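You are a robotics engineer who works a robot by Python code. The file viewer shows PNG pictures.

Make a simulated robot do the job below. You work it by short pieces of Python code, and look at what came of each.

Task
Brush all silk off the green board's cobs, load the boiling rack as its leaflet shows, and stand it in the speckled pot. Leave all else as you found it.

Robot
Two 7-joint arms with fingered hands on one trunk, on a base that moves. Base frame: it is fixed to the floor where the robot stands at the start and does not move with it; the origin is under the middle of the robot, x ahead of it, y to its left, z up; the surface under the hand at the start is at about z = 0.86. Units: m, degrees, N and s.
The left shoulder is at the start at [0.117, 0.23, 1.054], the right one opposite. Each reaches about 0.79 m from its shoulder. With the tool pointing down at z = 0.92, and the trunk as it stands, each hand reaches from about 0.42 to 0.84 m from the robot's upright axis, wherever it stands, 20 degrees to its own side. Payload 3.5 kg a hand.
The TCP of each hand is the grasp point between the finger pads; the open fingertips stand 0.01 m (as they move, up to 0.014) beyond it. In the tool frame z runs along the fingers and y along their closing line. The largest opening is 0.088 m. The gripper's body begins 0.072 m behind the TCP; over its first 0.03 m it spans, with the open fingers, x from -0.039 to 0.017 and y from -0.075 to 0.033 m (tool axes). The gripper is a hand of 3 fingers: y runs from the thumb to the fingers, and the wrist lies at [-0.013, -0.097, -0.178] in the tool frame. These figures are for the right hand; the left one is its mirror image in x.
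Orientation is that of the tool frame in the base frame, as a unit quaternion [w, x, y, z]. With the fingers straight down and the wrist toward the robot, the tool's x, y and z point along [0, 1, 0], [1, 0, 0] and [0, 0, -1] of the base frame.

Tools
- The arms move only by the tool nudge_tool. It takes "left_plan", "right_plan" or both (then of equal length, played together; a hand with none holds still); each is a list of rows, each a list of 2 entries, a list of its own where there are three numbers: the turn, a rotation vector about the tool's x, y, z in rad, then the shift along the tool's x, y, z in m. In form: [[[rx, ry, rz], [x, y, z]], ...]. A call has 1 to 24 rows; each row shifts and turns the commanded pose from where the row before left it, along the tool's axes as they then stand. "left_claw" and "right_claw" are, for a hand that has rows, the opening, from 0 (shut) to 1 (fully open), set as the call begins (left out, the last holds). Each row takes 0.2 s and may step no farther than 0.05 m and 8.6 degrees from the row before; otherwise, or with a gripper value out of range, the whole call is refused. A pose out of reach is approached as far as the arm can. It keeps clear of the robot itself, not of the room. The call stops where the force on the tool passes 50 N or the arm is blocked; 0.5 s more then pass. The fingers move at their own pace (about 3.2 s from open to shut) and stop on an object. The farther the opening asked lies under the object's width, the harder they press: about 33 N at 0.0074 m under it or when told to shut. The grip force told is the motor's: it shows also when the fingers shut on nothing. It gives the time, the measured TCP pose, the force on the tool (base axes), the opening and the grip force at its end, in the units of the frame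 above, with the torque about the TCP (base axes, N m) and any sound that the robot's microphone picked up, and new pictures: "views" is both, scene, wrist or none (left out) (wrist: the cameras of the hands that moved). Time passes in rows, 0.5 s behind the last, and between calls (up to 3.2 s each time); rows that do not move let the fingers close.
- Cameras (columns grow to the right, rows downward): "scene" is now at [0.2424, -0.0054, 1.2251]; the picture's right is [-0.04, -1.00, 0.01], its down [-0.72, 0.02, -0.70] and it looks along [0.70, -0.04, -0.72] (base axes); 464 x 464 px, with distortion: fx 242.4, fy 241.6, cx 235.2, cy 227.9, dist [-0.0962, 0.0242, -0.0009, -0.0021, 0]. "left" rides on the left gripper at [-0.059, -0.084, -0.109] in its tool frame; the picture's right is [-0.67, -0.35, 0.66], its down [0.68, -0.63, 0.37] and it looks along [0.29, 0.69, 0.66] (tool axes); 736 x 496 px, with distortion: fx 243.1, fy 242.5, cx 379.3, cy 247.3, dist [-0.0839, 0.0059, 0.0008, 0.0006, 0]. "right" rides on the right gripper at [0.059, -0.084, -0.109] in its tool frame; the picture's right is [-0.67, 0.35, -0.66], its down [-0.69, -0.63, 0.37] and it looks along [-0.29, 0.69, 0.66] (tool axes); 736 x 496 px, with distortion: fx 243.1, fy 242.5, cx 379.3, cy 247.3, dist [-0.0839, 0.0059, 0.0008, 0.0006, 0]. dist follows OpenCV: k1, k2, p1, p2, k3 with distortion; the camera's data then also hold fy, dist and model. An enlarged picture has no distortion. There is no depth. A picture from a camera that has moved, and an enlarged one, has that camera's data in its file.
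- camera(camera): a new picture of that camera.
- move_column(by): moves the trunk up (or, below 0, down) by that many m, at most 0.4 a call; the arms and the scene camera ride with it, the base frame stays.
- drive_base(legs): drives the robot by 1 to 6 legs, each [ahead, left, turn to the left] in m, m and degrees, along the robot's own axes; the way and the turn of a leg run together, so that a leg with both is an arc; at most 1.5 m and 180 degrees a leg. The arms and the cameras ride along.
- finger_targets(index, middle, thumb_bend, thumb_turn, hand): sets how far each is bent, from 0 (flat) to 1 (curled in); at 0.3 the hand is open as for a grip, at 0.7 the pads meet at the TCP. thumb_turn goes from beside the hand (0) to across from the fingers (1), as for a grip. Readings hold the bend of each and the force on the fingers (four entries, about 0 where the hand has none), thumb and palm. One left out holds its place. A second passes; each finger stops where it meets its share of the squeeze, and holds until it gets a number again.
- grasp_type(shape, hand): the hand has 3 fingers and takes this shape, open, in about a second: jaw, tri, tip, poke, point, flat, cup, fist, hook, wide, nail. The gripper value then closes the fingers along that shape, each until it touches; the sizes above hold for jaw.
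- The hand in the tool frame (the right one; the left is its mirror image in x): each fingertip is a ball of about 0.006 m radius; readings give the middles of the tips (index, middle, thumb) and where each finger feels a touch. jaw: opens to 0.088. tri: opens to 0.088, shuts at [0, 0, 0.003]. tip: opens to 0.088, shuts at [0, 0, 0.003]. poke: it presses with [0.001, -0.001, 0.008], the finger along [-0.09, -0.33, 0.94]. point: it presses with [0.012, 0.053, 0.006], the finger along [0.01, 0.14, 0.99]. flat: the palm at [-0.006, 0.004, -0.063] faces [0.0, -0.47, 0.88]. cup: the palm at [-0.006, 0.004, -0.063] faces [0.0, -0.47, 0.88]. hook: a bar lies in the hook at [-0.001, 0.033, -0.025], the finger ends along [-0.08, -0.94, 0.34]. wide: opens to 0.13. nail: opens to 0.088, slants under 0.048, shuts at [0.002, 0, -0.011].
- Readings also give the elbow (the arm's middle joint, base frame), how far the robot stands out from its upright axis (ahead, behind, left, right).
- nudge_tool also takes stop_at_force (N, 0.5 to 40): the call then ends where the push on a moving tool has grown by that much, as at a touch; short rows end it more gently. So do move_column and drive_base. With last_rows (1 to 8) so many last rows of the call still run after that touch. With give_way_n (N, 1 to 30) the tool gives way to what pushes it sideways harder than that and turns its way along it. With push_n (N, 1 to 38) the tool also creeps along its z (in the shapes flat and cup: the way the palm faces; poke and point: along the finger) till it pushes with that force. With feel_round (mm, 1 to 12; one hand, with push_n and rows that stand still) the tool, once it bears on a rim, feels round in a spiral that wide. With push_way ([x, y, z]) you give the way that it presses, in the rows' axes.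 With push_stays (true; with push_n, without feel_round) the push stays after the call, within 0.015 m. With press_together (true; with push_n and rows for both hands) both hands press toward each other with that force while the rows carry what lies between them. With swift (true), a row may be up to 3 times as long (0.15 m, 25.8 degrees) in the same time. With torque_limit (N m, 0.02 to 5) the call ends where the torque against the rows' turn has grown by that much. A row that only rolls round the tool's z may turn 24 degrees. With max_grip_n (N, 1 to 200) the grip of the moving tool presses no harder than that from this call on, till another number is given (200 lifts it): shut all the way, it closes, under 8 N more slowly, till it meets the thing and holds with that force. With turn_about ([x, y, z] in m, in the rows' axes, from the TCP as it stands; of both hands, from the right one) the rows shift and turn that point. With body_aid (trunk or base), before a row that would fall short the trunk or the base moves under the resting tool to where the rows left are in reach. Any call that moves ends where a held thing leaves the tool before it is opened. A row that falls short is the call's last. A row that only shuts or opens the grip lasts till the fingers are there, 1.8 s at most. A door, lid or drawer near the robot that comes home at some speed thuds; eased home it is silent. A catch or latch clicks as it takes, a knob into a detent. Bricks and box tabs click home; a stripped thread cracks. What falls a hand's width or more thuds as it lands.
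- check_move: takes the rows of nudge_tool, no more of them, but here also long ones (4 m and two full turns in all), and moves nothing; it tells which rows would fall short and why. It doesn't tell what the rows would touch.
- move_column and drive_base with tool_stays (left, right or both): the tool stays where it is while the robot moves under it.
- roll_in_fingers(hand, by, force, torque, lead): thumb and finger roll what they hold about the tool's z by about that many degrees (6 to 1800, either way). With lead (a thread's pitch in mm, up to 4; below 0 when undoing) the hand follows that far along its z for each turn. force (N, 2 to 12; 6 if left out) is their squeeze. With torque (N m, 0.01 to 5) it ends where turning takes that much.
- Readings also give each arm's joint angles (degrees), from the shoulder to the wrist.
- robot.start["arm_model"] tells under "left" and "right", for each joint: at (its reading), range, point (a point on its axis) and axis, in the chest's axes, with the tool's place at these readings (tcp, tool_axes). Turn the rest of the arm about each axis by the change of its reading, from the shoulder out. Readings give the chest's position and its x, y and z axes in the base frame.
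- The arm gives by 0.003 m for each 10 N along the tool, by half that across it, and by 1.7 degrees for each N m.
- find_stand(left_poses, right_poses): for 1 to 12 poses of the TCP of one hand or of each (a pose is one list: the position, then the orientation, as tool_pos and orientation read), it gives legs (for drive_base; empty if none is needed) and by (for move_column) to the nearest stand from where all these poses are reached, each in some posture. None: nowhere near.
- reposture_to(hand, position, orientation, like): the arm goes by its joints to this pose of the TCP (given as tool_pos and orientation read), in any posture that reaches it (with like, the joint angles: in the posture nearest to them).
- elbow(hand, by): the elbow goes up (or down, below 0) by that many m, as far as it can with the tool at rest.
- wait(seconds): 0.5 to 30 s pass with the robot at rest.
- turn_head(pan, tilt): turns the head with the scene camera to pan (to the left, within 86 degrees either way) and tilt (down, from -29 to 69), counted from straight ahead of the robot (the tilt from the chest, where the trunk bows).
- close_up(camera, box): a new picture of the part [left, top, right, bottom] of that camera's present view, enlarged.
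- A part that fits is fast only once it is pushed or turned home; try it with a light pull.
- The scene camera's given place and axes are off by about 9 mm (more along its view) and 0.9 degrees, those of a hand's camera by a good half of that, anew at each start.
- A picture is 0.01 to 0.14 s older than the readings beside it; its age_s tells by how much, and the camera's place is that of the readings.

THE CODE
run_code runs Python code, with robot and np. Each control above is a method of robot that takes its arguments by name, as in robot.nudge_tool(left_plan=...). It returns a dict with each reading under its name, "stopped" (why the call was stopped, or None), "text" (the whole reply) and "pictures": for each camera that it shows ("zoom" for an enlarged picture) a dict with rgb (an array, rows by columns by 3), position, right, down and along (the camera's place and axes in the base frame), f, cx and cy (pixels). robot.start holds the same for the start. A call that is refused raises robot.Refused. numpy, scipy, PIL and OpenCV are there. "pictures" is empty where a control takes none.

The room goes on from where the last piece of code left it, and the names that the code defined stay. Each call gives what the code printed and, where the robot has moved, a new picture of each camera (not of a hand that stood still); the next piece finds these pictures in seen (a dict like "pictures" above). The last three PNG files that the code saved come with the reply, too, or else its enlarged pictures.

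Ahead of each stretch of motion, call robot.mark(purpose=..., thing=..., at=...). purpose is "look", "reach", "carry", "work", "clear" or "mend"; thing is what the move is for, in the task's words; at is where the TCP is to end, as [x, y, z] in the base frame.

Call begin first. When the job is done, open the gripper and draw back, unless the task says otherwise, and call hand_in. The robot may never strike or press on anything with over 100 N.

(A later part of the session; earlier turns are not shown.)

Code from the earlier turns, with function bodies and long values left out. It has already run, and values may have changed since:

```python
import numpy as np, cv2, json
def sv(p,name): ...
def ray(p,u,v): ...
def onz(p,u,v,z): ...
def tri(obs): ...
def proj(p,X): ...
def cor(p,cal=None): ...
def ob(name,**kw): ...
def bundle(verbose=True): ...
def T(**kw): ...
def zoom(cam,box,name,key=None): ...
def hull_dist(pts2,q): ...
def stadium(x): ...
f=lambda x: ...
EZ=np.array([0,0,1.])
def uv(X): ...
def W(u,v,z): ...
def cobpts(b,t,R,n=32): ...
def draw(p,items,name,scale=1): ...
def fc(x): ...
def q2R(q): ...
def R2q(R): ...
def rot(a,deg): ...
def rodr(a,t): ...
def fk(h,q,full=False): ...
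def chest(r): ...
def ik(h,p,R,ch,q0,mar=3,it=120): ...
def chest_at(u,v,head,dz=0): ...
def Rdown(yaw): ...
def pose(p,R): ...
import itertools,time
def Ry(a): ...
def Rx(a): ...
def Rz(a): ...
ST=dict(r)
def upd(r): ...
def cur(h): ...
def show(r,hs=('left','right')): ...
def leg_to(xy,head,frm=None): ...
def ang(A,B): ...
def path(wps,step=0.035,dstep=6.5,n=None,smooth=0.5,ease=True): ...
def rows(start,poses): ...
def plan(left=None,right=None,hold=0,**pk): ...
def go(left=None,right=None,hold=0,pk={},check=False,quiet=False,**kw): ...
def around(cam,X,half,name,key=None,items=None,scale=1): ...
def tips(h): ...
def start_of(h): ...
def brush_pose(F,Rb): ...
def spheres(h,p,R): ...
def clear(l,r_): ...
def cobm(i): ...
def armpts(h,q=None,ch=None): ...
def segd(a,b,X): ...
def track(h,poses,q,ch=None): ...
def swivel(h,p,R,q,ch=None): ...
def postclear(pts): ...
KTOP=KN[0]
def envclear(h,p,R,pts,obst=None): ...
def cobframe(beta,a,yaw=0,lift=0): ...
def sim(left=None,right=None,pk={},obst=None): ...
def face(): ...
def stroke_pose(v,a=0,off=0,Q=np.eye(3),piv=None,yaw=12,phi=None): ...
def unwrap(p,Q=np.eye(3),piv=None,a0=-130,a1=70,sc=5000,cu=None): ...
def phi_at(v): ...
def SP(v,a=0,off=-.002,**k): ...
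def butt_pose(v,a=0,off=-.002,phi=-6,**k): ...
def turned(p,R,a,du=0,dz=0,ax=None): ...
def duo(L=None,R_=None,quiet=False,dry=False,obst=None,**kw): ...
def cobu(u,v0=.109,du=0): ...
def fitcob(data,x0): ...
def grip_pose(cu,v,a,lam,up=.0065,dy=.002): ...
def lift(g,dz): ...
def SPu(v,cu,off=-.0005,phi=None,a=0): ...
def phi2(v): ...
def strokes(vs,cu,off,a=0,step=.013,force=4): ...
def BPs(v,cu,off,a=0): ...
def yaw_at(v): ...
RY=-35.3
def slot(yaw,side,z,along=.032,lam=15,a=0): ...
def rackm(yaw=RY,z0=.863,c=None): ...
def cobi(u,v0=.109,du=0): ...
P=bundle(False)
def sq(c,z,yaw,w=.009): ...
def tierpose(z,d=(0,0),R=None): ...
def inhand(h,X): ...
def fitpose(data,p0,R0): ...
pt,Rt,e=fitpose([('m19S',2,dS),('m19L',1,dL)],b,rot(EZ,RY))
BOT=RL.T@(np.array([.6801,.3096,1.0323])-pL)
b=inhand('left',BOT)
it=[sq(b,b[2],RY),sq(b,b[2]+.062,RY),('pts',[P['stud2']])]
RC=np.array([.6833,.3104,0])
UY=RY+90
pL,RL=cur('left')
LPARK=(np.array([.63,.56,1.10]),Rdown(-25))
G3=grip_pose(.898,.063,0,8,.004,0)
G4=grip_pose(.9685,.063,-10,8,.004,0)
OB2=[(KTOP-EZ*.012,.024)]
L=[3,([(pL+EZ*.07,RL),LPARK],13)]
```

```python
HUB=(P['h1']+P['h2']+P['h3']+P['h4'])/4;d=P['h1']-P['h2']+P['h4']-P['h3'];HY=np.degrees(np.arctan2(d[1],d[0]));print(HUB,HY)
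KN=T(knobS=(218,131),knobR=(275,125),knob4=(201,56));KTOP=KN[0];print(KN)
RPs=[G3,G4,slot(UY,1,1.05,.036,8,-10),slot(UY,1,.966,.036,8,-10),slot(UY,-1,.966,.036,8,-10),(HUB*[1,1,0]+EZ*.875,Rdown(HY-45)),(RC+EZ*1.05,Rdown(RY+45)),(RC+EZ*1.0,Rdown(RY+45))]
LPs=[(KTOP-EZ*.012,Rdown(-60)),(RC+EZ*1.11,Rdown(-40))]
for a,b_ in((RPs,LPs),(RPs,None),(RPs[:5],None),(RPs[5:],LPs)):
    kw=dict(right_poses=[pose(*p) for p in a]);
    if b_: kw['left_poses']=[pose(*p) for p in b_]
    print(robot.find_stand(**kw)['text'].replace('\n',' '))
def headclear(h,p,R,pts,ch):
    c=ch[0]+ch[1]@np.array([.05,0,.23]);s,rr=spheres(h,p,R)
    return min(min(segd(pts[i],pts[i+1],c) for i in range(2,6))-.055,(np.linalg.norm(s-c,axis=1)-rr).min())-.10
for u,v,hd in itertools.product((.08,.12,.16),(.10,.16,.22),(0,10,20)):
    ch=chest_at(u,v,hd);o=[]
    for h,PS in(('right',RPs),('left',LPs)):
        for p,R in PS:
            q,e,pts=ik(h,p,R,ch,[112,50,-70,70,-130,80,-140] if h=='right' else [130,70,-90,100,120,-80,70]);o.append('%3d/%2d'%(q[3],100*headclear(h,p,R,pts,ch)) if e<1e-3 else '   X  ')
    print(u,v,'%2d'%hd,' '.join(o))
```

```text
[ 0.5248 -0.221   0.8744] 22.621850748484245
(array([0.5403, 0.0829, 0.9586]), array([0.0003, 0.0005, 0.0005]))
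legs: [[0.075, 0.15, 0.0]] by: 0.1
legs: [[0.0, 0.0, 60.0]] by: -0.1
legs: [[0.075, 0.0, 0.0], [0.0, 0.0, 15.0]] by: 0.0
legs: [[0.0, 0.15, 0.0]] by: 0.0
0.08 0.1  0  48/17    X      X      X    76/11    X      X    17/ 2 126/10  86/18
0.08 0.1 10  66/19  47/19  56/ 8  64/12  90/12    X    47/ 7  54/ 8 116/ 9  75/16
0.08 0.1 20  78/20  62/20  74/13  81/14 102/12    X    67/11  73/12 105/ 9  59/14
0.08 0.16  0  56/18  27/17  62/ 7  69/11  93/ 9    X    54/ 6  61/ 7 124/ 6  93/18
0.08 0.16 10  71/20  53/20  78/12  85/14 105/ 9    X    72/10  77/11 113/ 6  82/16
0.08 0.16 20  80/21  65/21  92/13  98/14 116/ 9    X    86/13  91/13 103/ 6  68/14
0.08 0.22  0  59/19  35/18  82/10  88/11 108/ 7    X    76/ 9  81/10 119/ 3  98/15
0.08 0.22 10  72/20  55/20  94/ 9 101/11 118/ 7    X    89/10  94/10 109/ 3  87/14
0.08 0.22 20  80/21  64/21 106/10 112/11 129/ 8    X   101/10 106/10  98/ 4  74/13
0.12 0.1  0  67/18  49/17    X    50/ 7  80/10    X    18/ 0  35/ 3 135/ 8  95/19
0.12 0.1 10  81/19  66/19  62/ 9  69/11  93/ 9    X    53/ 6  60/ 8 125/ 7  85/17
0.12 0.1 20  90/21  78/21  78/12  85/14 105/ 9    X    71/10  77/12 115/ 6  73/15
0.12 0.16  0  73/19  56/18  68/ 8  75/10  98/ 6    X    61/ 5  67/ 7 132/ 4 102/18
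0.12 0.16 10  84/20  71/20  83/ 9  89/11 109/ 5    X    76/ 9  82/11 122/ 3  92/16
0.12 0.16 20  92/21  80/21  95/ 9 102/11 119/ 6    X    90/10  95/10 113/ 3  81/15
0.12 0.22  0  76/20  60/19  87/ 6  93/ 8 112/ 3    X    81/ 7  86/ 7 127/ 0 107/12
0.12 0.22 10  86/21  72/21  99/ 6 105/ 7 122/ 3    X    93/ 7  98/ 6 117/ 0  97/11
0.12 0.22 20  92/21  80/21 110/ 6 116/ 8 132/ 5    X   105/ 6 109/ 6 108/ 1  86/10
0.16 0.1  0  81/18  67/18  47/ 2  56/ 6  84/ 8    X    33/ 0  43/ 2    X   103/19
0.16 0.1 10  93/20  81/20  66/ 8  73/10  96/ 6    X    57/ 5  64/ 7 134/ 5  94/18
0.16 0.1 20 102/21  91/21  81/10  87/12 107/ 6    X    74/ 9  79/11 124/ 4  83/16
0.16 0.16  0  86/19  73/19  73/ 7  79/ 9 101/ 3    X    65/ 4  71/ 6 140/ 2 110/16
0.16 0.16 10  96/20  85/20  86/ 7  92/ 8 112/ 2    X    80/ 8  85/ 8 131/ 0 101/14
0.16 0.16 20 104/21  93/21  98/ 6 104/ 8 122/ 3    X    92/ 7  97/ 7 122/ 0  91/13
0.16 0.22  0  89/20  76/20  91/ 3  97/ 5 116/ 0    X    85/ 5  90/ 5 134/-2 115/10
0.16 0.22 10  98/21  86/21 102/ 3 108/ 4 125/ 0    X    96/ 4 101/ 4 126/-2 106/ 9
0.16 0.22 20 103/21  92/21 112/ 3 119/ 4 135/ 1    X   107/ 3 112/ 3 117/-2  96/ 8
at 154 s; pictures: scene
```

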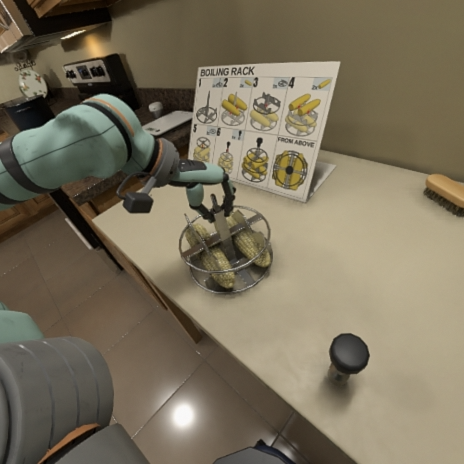

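```python
ch=chest_at(.08,.15,10)
GW=(HUB*[1,1,0]+EZ*.8725+rot(EZ,HY)@[0,-.021,0],Rdown(HY))
q,e,pts=ik('right',*GW,ch,[95,88,-60,114,-115,70,-140]);print(q.round(),e)
pL,RL=cur('left')
robot.mark(purpose='clear',thing='middle tier',at=(pL+EZ*.085).tolist())
r=duo([3,([(pL+EZ*.085,RL)],5)],left_claw=0.6)
if not r['stopped']:
    robot.mark(purpose='reach',thing='third cob',at=G3[0].tolist())
    r=upd(robot.drive_base(legs=[leg_to(W(.08,.15,0),10)]));show(r)
    upd(robot.turn_head(pan=-5,tilt=25))
around('scene',RC+EZ*.95,55,'a.png','r22S',rackm()+rackm(UY,.9245),2)
around('right',W(.93,.04,.9),130,'b.png','c22R',[('hull',cobu(.898)),('hull',cobu(.9685))]);
```

```text
[  64.  144.  -79.  141.  -94.   18. -169.] 0.02201421419385081
left err mm [ 0.6  2.1 -0.1] deg 0.19
t 156.8 stopped None base [0.2036, 0.0976, -11.8] chest [0.2635, 0.0849, 1.0349]
  left pos [0.6822, 0.3101, 1.0629] uv [0.5423 0.5172 1.0629] F [0.6, -0.1, -0.4] T [-0.01, 0.02, 0.0] gap 0.0515 grip 0.0 ff [0.0, 0.0, 0.0, 0.0, 0.0, 0.1] q [134.2, 117.3, -82.4, 128.9, 132.7, -85.5, 45.0]
  > left joints allow a turn about the tool's z of: [50.0, -80.0]
  > stops so far: 1
t 158.7 stopped None base [0.121, 0.115, 10.3] chest [0.1833, 0.1246, 1.0336]
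  left pos [0.4871, 0.4922, 1.0616] uv [0.2981 0.625  1.0616] F [0.3, -0.3, 0.7] T [0.01, -0.02, -0.01] gap 0.0515 grip 0.0 ff [0.0, 0.0, 0.0, 0.0, 0.1, 0.1] q [134.2, 117.3, -82.3, 129.1, 132.5, -85.4, 45.2]
  right pos [0.8349, -0.1388, 1.021] uv [0.8341 0.1435 1.021 ] F [0.0, 0.9, 0.9] T [0.03, 0.0, 0.03] gap 0.0576 grip 0.0 ff [0.1, 0.0, 0.1, 0.1, 0.0, 0.0] q [108.8, 83.1, -73.1, 81.5, -120.4, 84.8, -170.9]
  > stops so far: 1
at 160 s; pictures: scene, right, left, a.png, b.png
```

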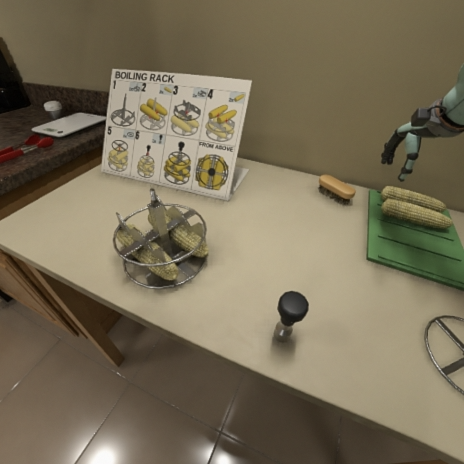

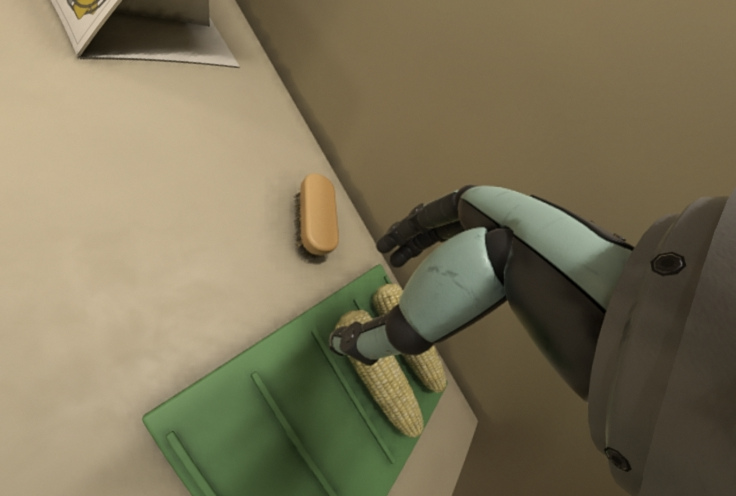

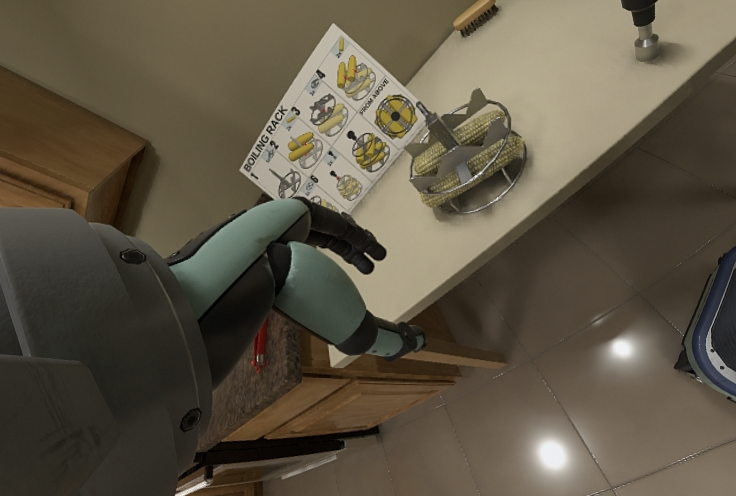

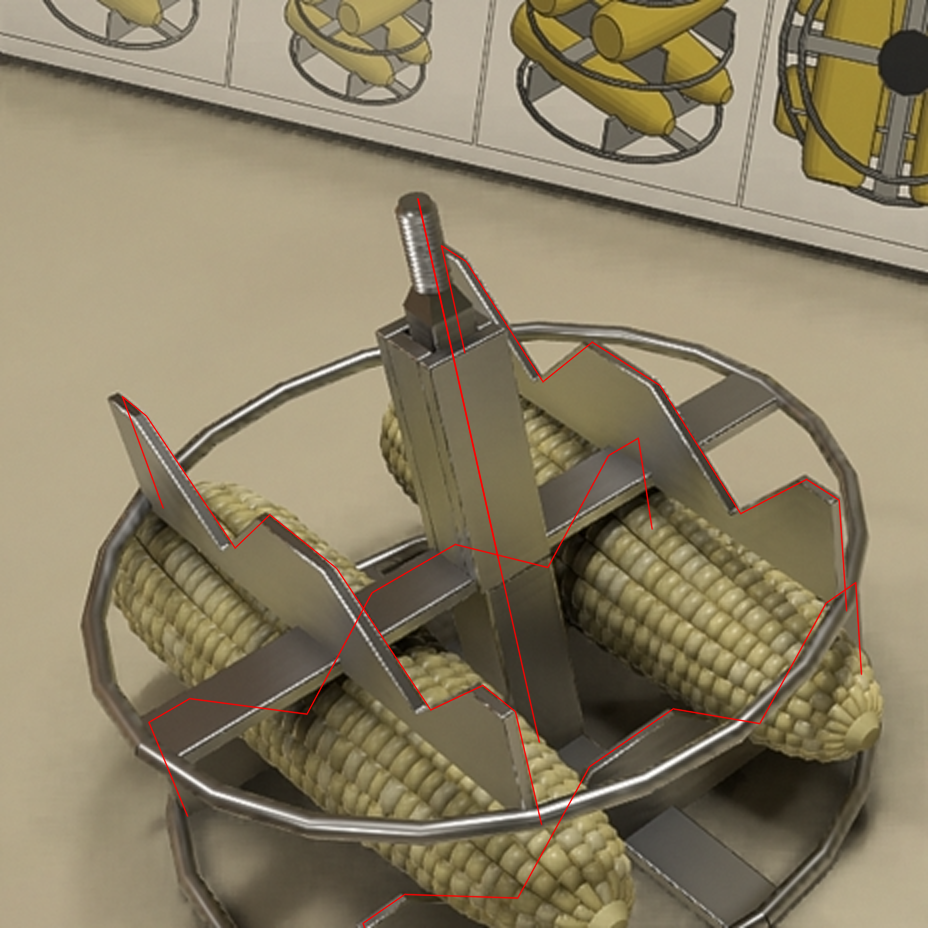

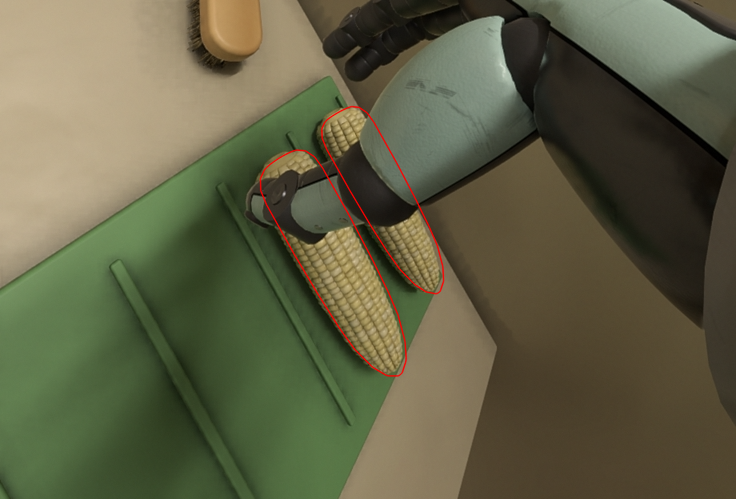

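```python
G3=grip_pose(.8965,.063,-3,8,.004,0)
Rr=[([lift(G3,.05),G3],11)]
duo(None,Rr,dry=True,obst=OB2)
robot.mark(purpose='reach',thing='third cob',at=G3[0].tolist())
r=duo(None,Rr,right_claw=0.63)
around('right',G3[0],140,'b.png','c23R',[('hull',cobu(.8965)),('pts',tips('right'))]);around('scene',G3[0],40,'a.png',None,[('hull',cobu(.8965)),('pts',tips('right'))])
if not r['stopped'] and np.linalg.norm(r['right_contact_force'])<3:
    r=duo(None,[5],right_claw=0.0,max_grip_n=30)
pR,RR=cur('right')
wr=[(pR+W(-.005,.005,.08),RR),(W(.74,.28,1.06),Rdown(15)@Ry(-8)),slot(UY,-1,1.075,.036,8,-8),slot(UY,1.1,1.07,.038,8,-8),slot(UY,1.08,1.015,.038,8,-8)]
ps=duo(None,[(wr,22)],dry=True,obst=OB2)
for p,R in ps['right'][-9:]: print(rot(EZ,-UY)@(p-RC),end=' ')
```

```text
right 11 rows; clear cm [16, 15, 14, 13, 12, 11, 10, 8, 6, 5, 5] post 0.439 end q [ 100.   81.  -85.   77. -135.   76. -147.]
apart [559, 566, 575, 585, 596, 607, 617, 623, 625, 625, 625] every row is in reach max row 0.019 3.7
right err mm [ 0.6457 -0.0356 -0.9945] deg 0.45
t 163.3 stopped None base [0.1211, 0.1149, 10.3] chest [0.1843, 0.1239, 1.0346]
  right pos [0.8678, -0.2353, 0.8985] uv [0.8969 0.0632 0.8985] F [0.5, 0.3, 0.1] T [0.0, -0.03, -0.01] gap 0.0547 grip 0.0 ff [0.0, 0.1, 0.0, 0.0, 0.0, 0.0] q [96.8, 81.4, -79.7, 77.8, -137.3, 77.3, -147.6]
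  > right joints allow a turn about the tool's z of: [80.0, -20.0]
  > stops so far: 1
right err mm [-1.1 -1.3  1.9] deg 0.15
t 165.3 stopped None base [0.1211, 0.1149, 10.3] chest [0.1839, 0.124, 1.0347]
  right pos [0.8667, -0.2366, 0.9004] uv [0.8963 0.0616 0.9004] F [0.4, -0.9, 1.5] T [0.04, 0.04, -0.03] gap 0.0298 grip 29.9 ff [18.2, 9.2, 0.0, 0.1, 27.8, 0.0] q [96.9, 81.4, -79.7, 77.7, -137.2, 77.4, -147.7]
  > left_mean force: [0.02, -0.07, -0.13]
  > right_mean force: [-0.24, -0.03, 0.82]
  > right_touch: [[0.0056, 0.0211, 0.0034], [-0.01, 0.021, 0.0043], [-0.0001, -0.0201, 0.0028]]
  > right joints allow a turn about the tool's z of: [80.0, -20.0]
  > stops so far: 1
right 22 rows; clear cm [6, 10, 13, 14, 15, 17, 18, 19, 20, 19, 18, 18, 18, 18, 18, 18, 17, 15, 14, 12, 11, 11] post 0.078 end q [ 121.   25.  -70.   76. -131.   77. -165.]
apart [625, 619, 604, 571, 536, 503, 471, 439, 409, 379, 349, 320, 292, 263, 236, 206, 177, 157, 130, 119, 115, 114] every row is in reach max row 0.041 5.1
[-0.0964 -0.0915  1.0684] [-0.0791 -0.0549  1.0703] [-0.0618 -0.0184  1.0722] [-0.0438  0.0172  1.074 ] [-0.0147  0.0357  1.0735] [0.0231 0.0376 1.0691] [0.0383 0.038  1.0487] [0.039  0.038  1.0265] [0.0389 0.038  1.015 ]
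at 165 s; pictures: scene, right, b.png, a.png
```

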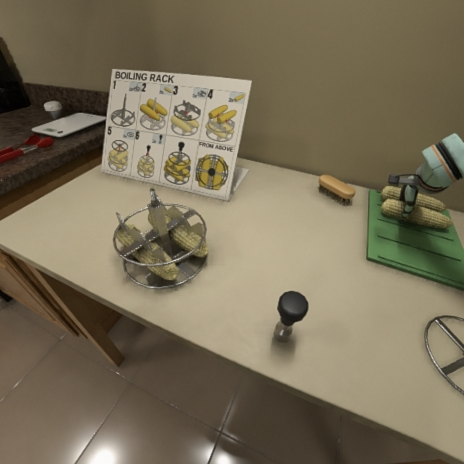

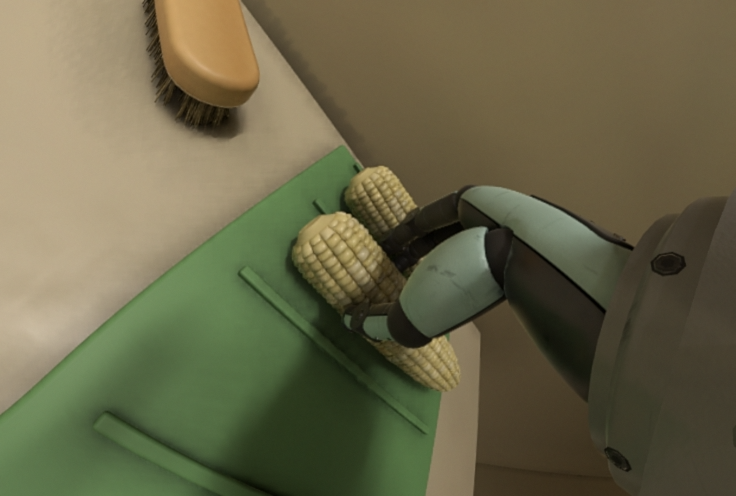

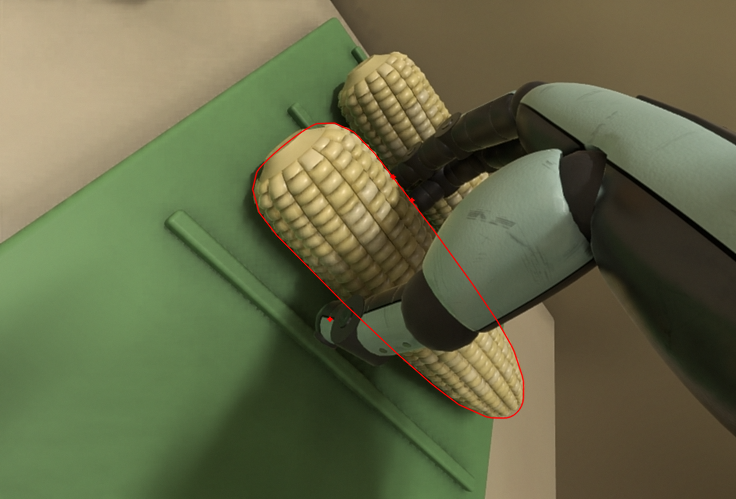

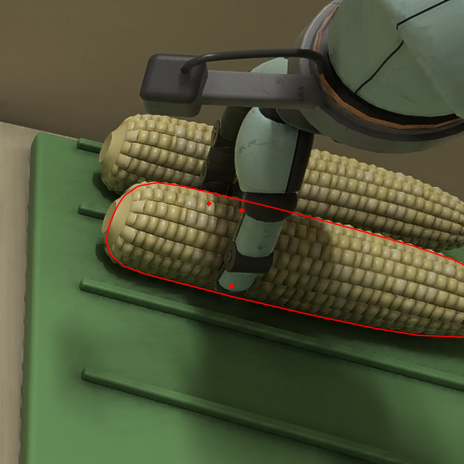

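```python
robot.mark(purpose='carry',thing='third cob to the rack',at=slot(UY,1,.966,.035,8,-8)[0].tolist())
r=duo(None,[(wr,23)])
around('right',RC+EZ*.97,150,'a.png','r24R',rackm(UY,.9245));around('scene',RC+EZ*.97,60,'b.png','r24S',rackm(UY,.9245)+[('pts',tips('right'))],1.5);around('left',RC+EZ*.98,70,'c.png','r24L',rackm(UY,.9245)+[('pts',tips('right'))]);
```

```text
right err mm [ 3.7461  1.61   -2.6   ] deg 0.56
t 170.9 stopped None base [0.1211, 0.1149, 10.3] chest [0.1841, 0.1282, 1.0333]
  right pos [0.6785, 0.3657, 1.0124] uv [0.5205 0.5685 1.0124] F [0.2, 0.1, -2.3] T [0.03, 0.05, -0.01] gap 0.0282 grip 30.4 ff [17.8, 8.8, 0.0, 0.0, 26.3, 0.0] q [121.4, 25.5, -70.0, 76.1, -130.4, 77.9, -164.8]
  > right_touch: [[0.0029, 0.0204, 0.0041], [-0.0086, 0.0205, 0.0047], [0.0012, -0.0199, 0.0029]]
  > right joints allow a turn about the tool's z of: [60.0, 0.0]
  > stops so far: 1
at 171 s; pictures: scene, right, a.png, b.png, c.png
```

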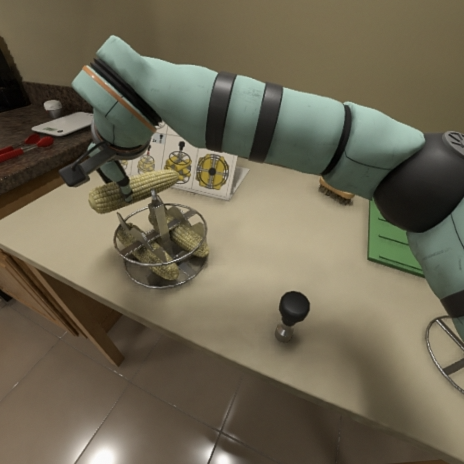

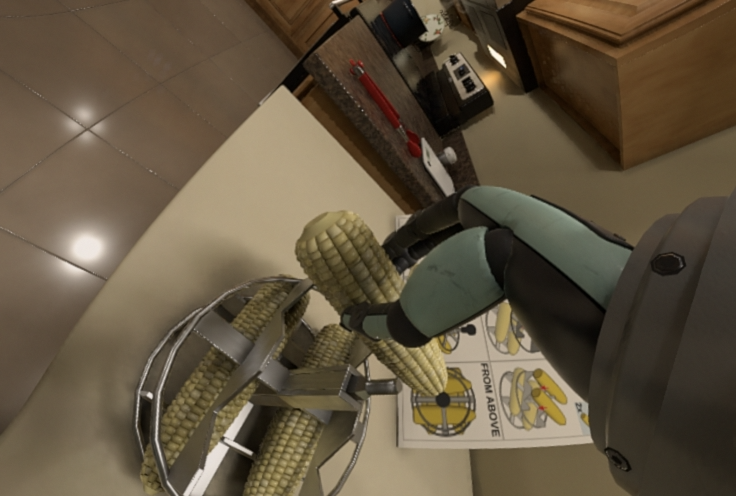

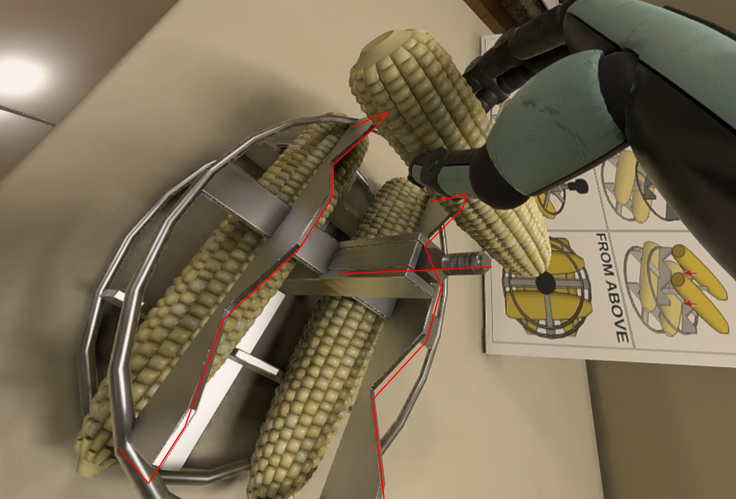

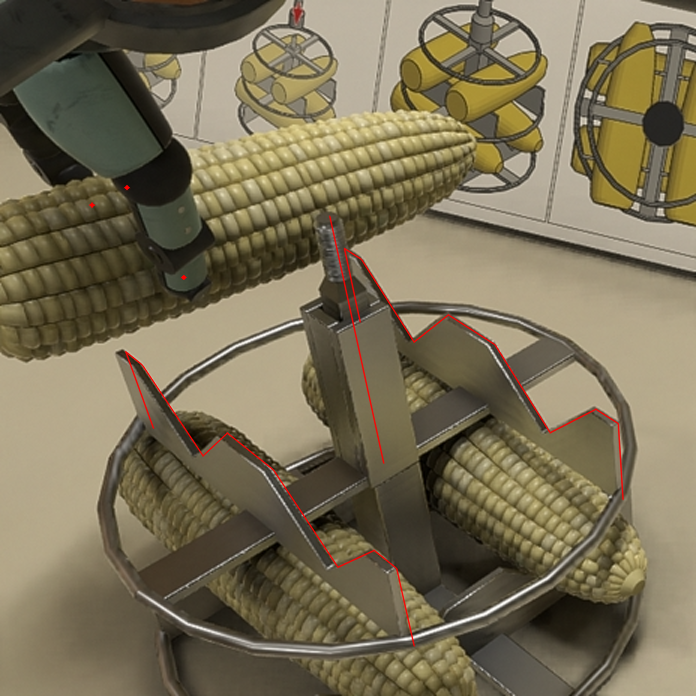

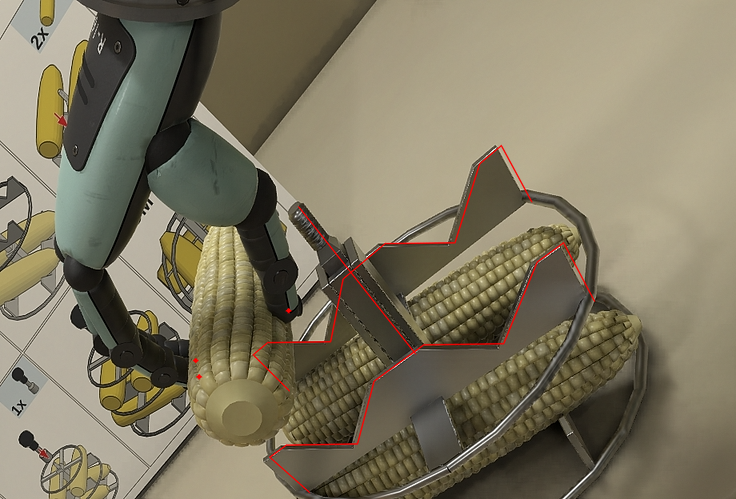

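```python
zoom('right',[360,0,470,74],'c.png','potR')
r=duo(None,[([slot(UY,1.0,.976,.035,8,-8)],5)],quiet=True)
r=go(right=[slot(UY,1.0,.960,.035,8,-8)],pk=dict(step=.004,ease=False),stop_at_force=3.5)
print(rot(EZ,-UY)@(cur('right')[0]-RC))
around('left',RC+EZ*.97,70,'a.png',None,rackm(UY,.9245));
G4=grip_pose(.967,.063,-10,8,.004,0)
wr=[slot(UY,1.05,1.02,.04,8,-8),slot(UY,1.0,1.06,.04,8,-8),slot(UY,-1,1.07,.02,8,-8),(W(.78,.28,1.05),Rdown(15)@Ry(-8)),lift(G4,.06)]
Rr=[4,(wr,20)]
duo(None,Rr,dry=True,obst=OB2)
if cur('right')[0][2]<.970:
    robot.mark(purpose='clear',thing='third cob; on to the fourth',at=wr[-1][0].tolist())
    r=duo(None,Rr,right_claw=0.63)
    around('right',G4[0],120,'b.png','c25R',[('hull',cobu(.967)),('pts',tips('right'))]);
```

```text
right err mm [0.7619 0.394  0.1   ] deg 0.22
right err mm [-0.6381 -0.706   7.3   ] deg 0.16
t 173.7 stopped stopped in row 5 (right hand): the force on the tool changed by as much as was asked; the commanded pose now lies on the row's line, as far along as the tool got base [0.1211, 0.1149, 10.3] chest [0.1831, 0.1247, 1.035]
  right pos [0.6749, 0.3593, 0.9673] uv [0.5192 0.5613 0.9673] F [-0.5, -0.7, -0.4] T [0.02, 0.05, -0.06] gap 0.0274 grip 29.9 ff [17.2, 10.0, 0.1, 0.1, 27.3, 0.1] q [118.7, 27.3, -75.1, 82.2, -132.2, 72.5, -157.3]
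  > right_touch: [[0.0051, 0.0204, 0.0045], [-0.0085, 0.0214, 0.0033], [-0.0025, -0.0198, 0.0037]]
  > right joints allow a turn about the tool's z of: [60.0, -10.0]
  > stops so far: 1
  > stopped in row 5 (right hand): the force on the tool changed by as much as was asked; the commanded pose now lies on the row's line, as far along as the tool got
[0.0351 0.0351 0.9673]
right 24 rows; clear cm [9, 9, 9, 9, 10, 12, 14, 16, 18, 19, 18, 18, 18, 18, 20, 20, 18, 17, 16, 14, 13, 12, 11, 10] post 0.038 end q [ 107.   71.  -89.   53. -128.   67. -156.]
apart [124, 124, 124, 124, 119, 115, 127, 161, 194, 225, 255, 285, 316, 348, 382, 417, 451, 485, 521, 558, 596, 629, 647, 656] every row is in reach max row 0.045 5.4
right err mm [ 1.0254 -0.5101 -2.7392] deg 0.39
t 180.3 stopped None base [0.1211, 0.1149, 10.3] chest [0.1857, 0.1236, 1.034]
  right pos [0.9343, -0.2588, 0.9567] uv [0.9674 0.0629 0.9567] F [0.3, -0.2, -0.6] T [0.03, 0.01, -0.01] gap 0.0548 grip 0.0 ff [0.1, 0.0, 0.0, 0.0, 0.0, 0.0] q [104.7, 72.3, -83.5, 54.9, -132.2, 69.9, -157.2]
  > right joints allow a turn about the tool's z of: [50.0, -10.0]
  > stops so far: 1
at 180 s; pictures: scene, right, c.png, a.png, b.png
```

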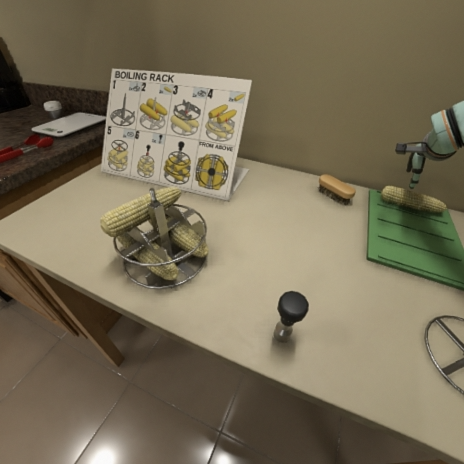

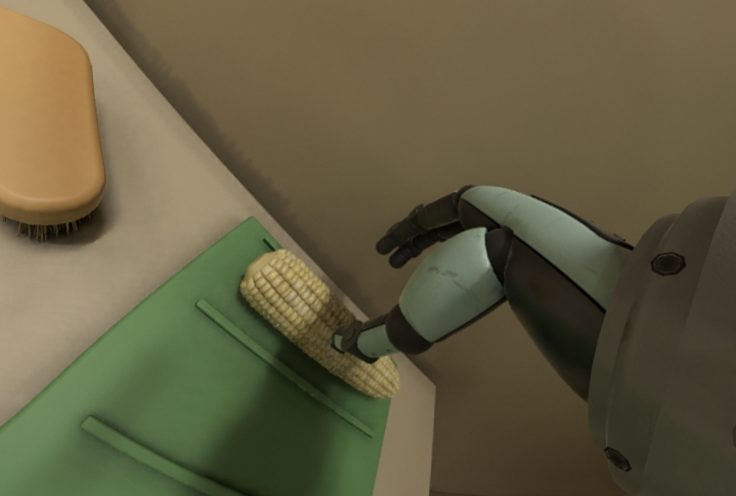

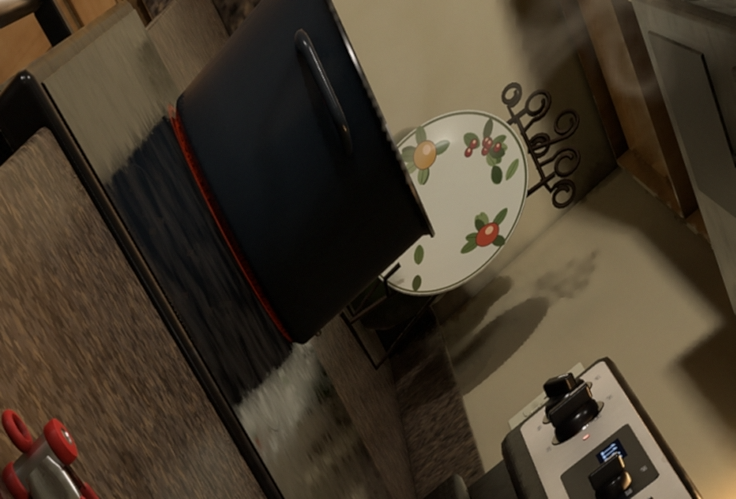

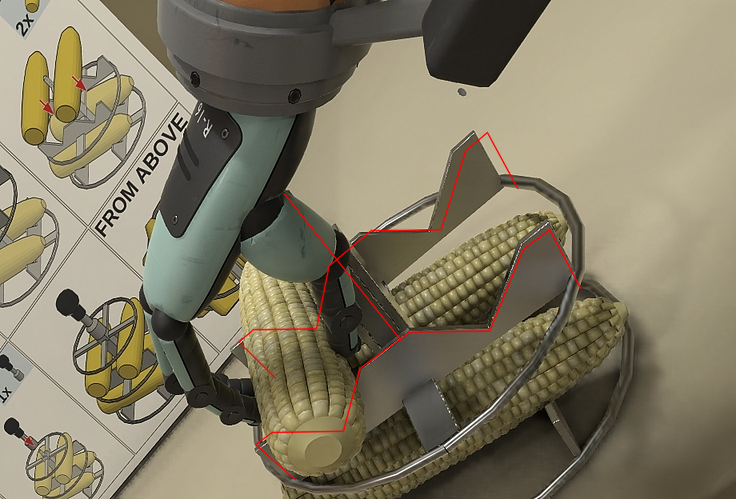

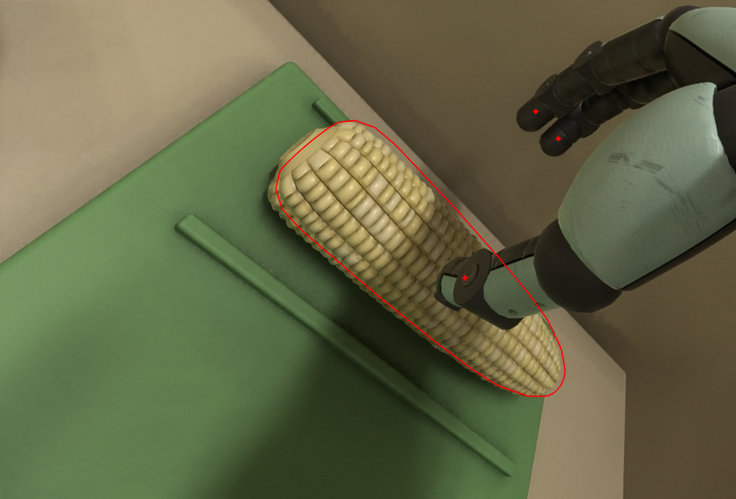

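```python
G4=grip_pose(.9655,.063,-10,8,.004,0)
robot.mark(purpose='reach',thing='fourth cob',at=G4[0].tolist())
r=duo(None,[([G4],6)])
assert not r['stopped'] and np.linalg.norm(r['right_contact_force'])<3
r=duo(None,[5],right_claw=0.0,max_grip_n=30)
assert r['right_finger_gap']>.02
pR,RR=cur('right')
wr=[(pR+W(-.008,.005,.08),RR),(W(.76,.28,1.05),Rdown(15)@Ry(-8)),slot(UY,-2.2,1.055,.03,8,-8),slot(UY,-1.1,1.035,.038,8,-8),slot(UY,-1.08,1.012,.038,8,-8)]
ps=duo(None,[(wr,21)],dry=True,obst=OB2)
for p,R in ps['right'][-8:]: print(rot(EZ,-UY)@(p-RC),end=' ')
robot.mark(purpose='carry',thing='fourth cob to the rack',at=slot(UY,-1,.966,.035,8,-8)[0].tolist())
r=duo(None,[(wr,21)])
around('right',RC+EZ*.97,150,'a.png','r26R',rackm(UY,.9245));around('scene',RC+EZ*.97,60,'b.png','r26S',rackm(UY,.9245)+[('pts',tips('right'))],1.5);around('left',RC+EZ*.98,70,'c.png','r26L',rackm(UY,.9245)+[('pts',tips('right'))]);
```

```text
right err mm [-1.458   0.7966  0.9608] deg 0.48
t 181.9 stopped None base [0.1211, 0.1149, 10.3] chest [0.1857, 0.1235, 1.034]
  right pos [0.9304, -0.257, 0.9004] uv [0.9632 0.0633 0.9004] F [-0.3, -0.5, -0.6] T [-0.01, 0.02, 0.01] gap 0.0548 grip 0.2 ff [0.0, 0.0, 0.0, 0.0, 0.0, 0.0] q [98.5, 72.5, -84.0, 59.2, -135.4, 64.8, -147.4]
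  > right joints allow a turn about the tool's z of: [50.0, -20.0]
  > stops so far: 1
right err mm [ 0.7  0.6 -0.1] deg 0.00
t 183.9 stopped None base [0.1211, 0.1149, 10.3] chest [0.1852, 0.1238, 1.034]
  right pos [0.9311, -0.2564, 0.9003] uv [0.9636 0.0641 0.9003] F [1.1, -0.5, 2.6] T [0.0, 0.03, 0.01] gap 0.0294 grip 30.1 ff [18.6, 10.6, 0.0, 0.0, 26.4, 0.1] q [98.5, 72.6, -84.0, 59.3, -135.4, 64.8, -147.5]
  > left_mean force: [-0.01, -0.08, 0.12]
  > right_mean force: [0.22, 0.19, 1.34]
  > right_touch: [[0.0045, 0.0213, 0.0048], [-0.0099, 0.0212, 0.0039], [0.0007, -0.0205, 0.0046]]
  > right joints allow a turn about the tool's z of: [50.0, -20.0]
  > stops so far: 1
right 21 rows; clear cm [6, 9, 12, 14, 15, 16, 17, 18, 19, 19, 19, 17, 16, 16, 15, 15, 16, 17, 16, 15, 14] post 0.116 end q [ 123.   39.  -74.  100. -130.   78. -152.]
apart [647, 645, 636, 606, 571, 537, 504, 472, 440, 410, 380, 351, 325, 300, 273, 244, 216, 189, 173, 166, 166] every row is in reach max row 0.04 5.1
[-0.1248 -0.1255  1.0524] [-0.1135 -0.0868  1.0531] [-0.1021 -0.0482  1.0537] [-0.0908 -0.0096  1.0543] [-0.0756  0.024   1.052 ] [-0.0519  0.0353  1.0385] [-0.0414  0.0376  1.0221] [-0.0389  0.038   1.012 ] right err mm [-0.8197 -2.4272  0.2   ] deg 0.29
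t 189.2 stopped None base [0.1211, 0.1149, 10.3] chest [0.1844, 0.1265, 1.0342]
  right pos [0.629, 0.2982, 1.0122] uv [0.4959 0.4885 1.0122] F [0.0, -0.4, -1.8] T [0.03, 0.06, 0.0] gap 0.0274 grip 30.3 ff [17.8, 10.1, 0.1, 0.0, 25.5, 0.1] q [122.4, 40.1, -72.4, 101.7, -130.8, 79.7, -152.7]
  > right_touch: [[0.0033, 0.0201, 0.0033], [-0.0106, 0.0199, 0.0033], [-0.0004, -0.0198, 0.0039]]
  > right joints allow a turn about the tool's z of: [100.0, -10.0]
  > stops so far: 1
at 189 s; pictures: scene, right, a.png, b.png, c.png
```

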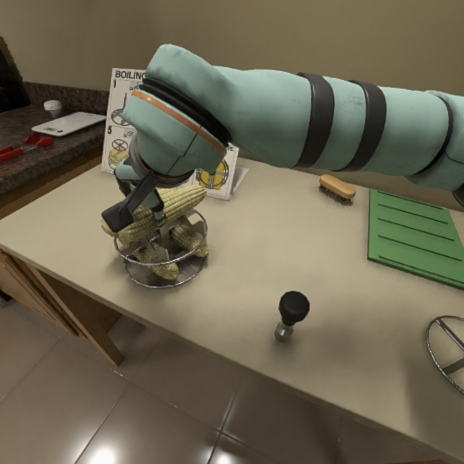

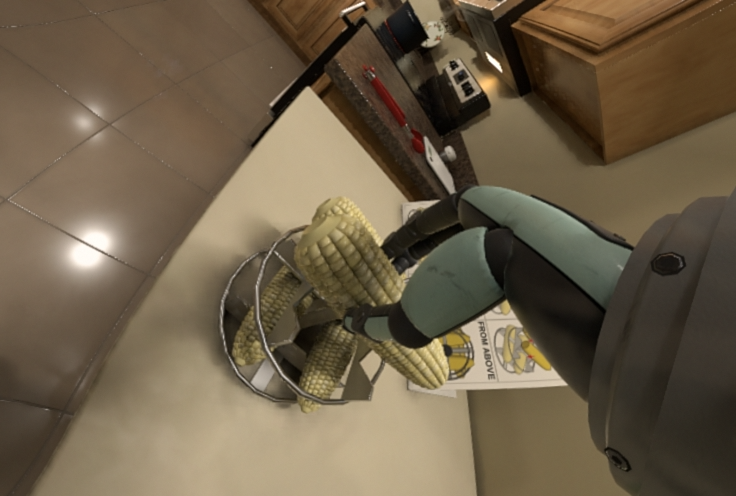

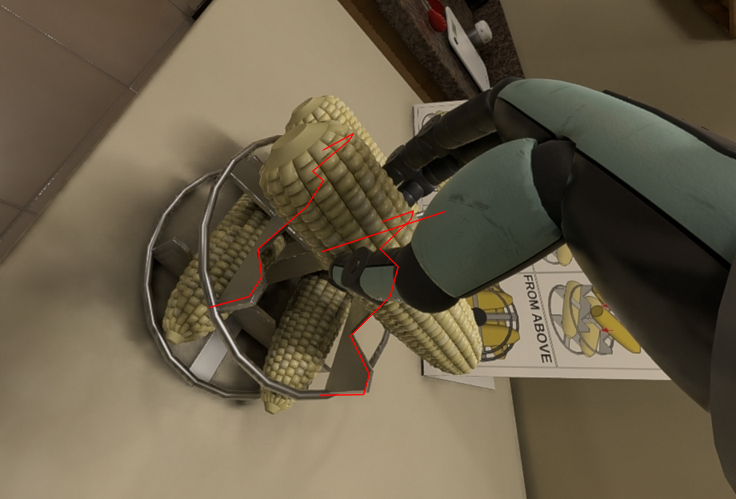

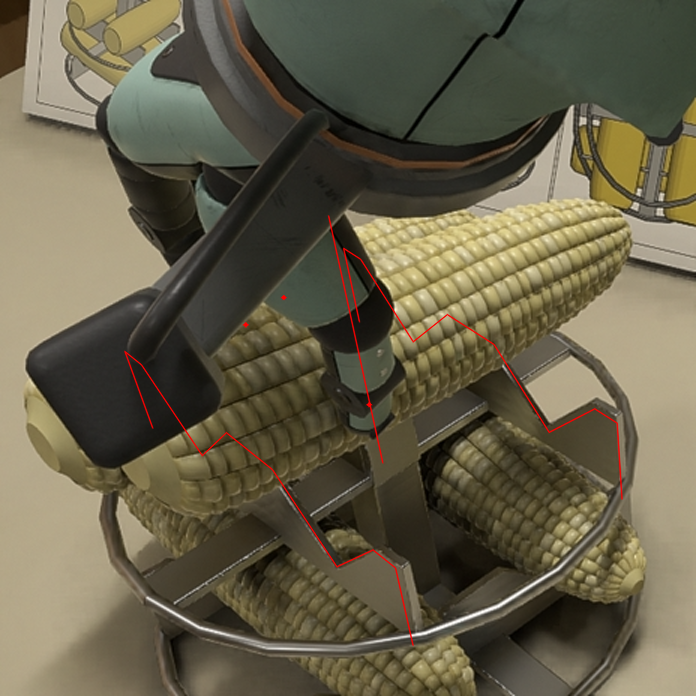

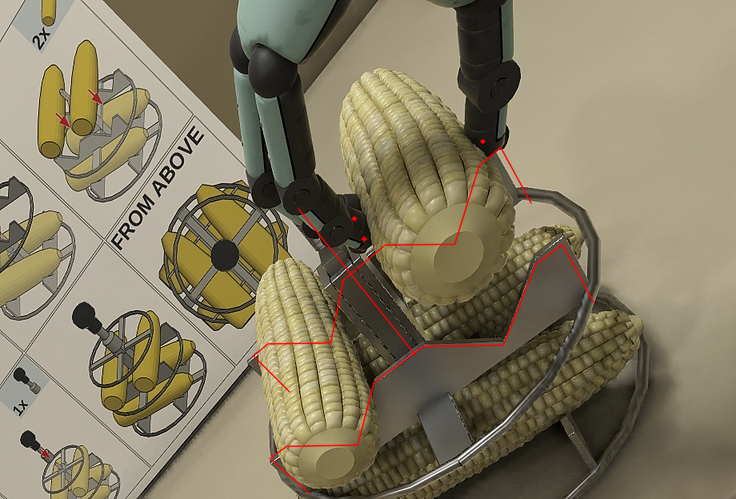

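```python
r=duo(None,[([slot(UY,-1.02,.976,.037,8,-8)],5)],quiet=True)
r=go(right=[slot(UY,-1.02,.960,.037,8,-8)],pk=dict(step=.004,ease=False),stop_at_force=3.5)
print(rot(EZ,-UY)@(cur('right')[0]-RC))
around('left',RC+EZ*.97,70,'a.png',None,rackm(UY,.9245));
ch=chest(ST)
def try_path(h,w):
    w=[cur(h)]+w;ps=path(w);t=track(h,ps,ST[h+'_joint angles'])
    print(h,''.join('.' if x[1]<1e-3 else 'X' for x in t),[track(h,path(w[:i+1]),ST[h+'_joint angles'])[-1][0].round().tolist() for i in(3,len(w)-1)])
    print('   ',robot.check_move(**{h+'_plan':rows(w[0],w[1:])})['text'].split('\n')[0])
for h,yaw,yaw2,side in(('right',HY,UY,-1),('right',HY+45,UY-45,0),('right',HY-90,RY,-1),('left',HY-90,RY,1),('left',HY-45,UY-45,0)):
    g=(HUB*[1,1,0]+EZ*.8725+rot(EZ,yaw)@[0,.021*side,0],Rdown(yaw));e_=(RC+EZ*.996+rot(EZ,yaw2)@[0,.021*side,0],Rdown(yaw2))
    print(round(yaw),end=' ');try_path(h,[lift(cur(h),.08 if h=='right' else 0.001),lift(g,.12),g,lift(g,.16),lift(e_,.06),e_])
```

```text
right err mm [-0.784   1.5878  0.8   ] deg 0.34
right err mm [-2.184   0.2878  9.9   ] deg 0.25
t 192.0 stopped stopped in row 4 (right hand): the force on the tool changed by as much as was asked; the commanded pose now lies on the row's line, as far along as the tool got base [0.1211, 0.1149, 10.3] chest [0.1841, 0.1264, 1.0342]
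  right pos [0.6297, 0.3021, 0.9699] uv [0.4953 0.4924 0.9699] F [0.2, -0.8, -1.3] T [0.0, 0.03, -0.01] gap 0.0273 grip 30.0 ff [17.5, 11.1, 0.1, 0.0, 26.2, 0.0] q [118.8, 38.6, -75.3, 103.3, -135.9, 77.2, -148.0]
  > right_touch: [[0.0032, 0.0203, 0.0039], [-0.0103, 0.0205, 0.0043], [-0.0015, -0.0201, 0.0041]]
  > right joints allow a turn about the tool's z of: [100.0, -20.0]
  > stops so far: 1
  > stopped in row 4 (right hand): the force on the tool changed by as much as was asked; the commanded pose now lies on the row's line, as far along as the tool got
[-0.0377  0.0389  0.9699]
23 right ..............XXXXXXXXXXXXXXXXXXX.........XXXXX [[62.0, 144.0, -77.0, 141.0, -92.0, 16.0, -169.0], [133.0, 37.0, -96.0, 78.0, -90.0, 57.0, -169.0]]
    right hand would fall short: row 2, 3, 4, 5, 6 (row 2: joint 4, 7 at its end (1 is at the shoulder); short by 0.136 m and 8.0 degrees; another posture of the arm reaches the last pose; with body_aid the robot looks for a place from which the rows are in reach)
68 right .........XXXXXXXXXXXXXXXXXXXXXXXXXXXXXXXXXXXXX [[34.0, 144.0, -59.0, 127.0, -161.0, -48.0, -98.0], [-44.0, 144.0, 83.0, 106.0, -121.0, 66.0, -99.0]]
    right hand would fall short: row 2, 3, 4, 5 (row 2: joint 7 at its end (1 is at the shoulder); short by 0.279 m and 11.0 degrees; another posture of the arm reaches the last pose; with body_aid the robot looks for a place from which the rows are in reach)
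-67 right .............XXXXXXXXXXXXXXX.XXXXX..XXXXXXXXXXXXX [[-63.0, 104.0, 77.0, 141.0, -150.0, 127.0, -95.0], [-46.0, 144.0, 88.0, 111.0, -121.0, 84.0, -73.0]]
    right hand would fall short: row 2, 3, 4, 5 (row 2: joint 4 at its end (1 is at the shoulder); short by 0.227 m and 51.0 degrees; another posture of the arm reaches the last pose; with body_aid the robot looks for a place from which the rows are in reach)
-67 left .....................XXXXXXXX.................... [[135.0, -20.0, -90.0, 42.0, 125.0, -48.0, 24.0], [142.0, 63.0, -118.0, 94.0, 139.0, -46.0, 11.0]]
    left hand would fall short: row 2, 3, 4, 5, 6 (row 2: the arm would meet the other arm; short by 0.483 m and 37.0 degrees; another posture of the arm reaches the last pose; with body_aid the robot looks for a place from which the rows are in reach)
-22 left ....................XXXXXXXXXX................... [[140.0, -20.0, -87.0, 50.0, 99.0, -70.0, 102.0], [150.0, 55.0, -120.0, 103.0, 110.0, -63.0, 92.0]]
    left hand would fall short: row 2, 3, 4, 5, 6 (row 2: the arm would meet the other arm; short by 0.476 m and 7.0 degrees; the last pose is in reach with the trunk moved by -0.05 m; with body_aid the robot looks for a place from which the rows are in reach)
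at 192 s; pictures: scene, right, a.png
```

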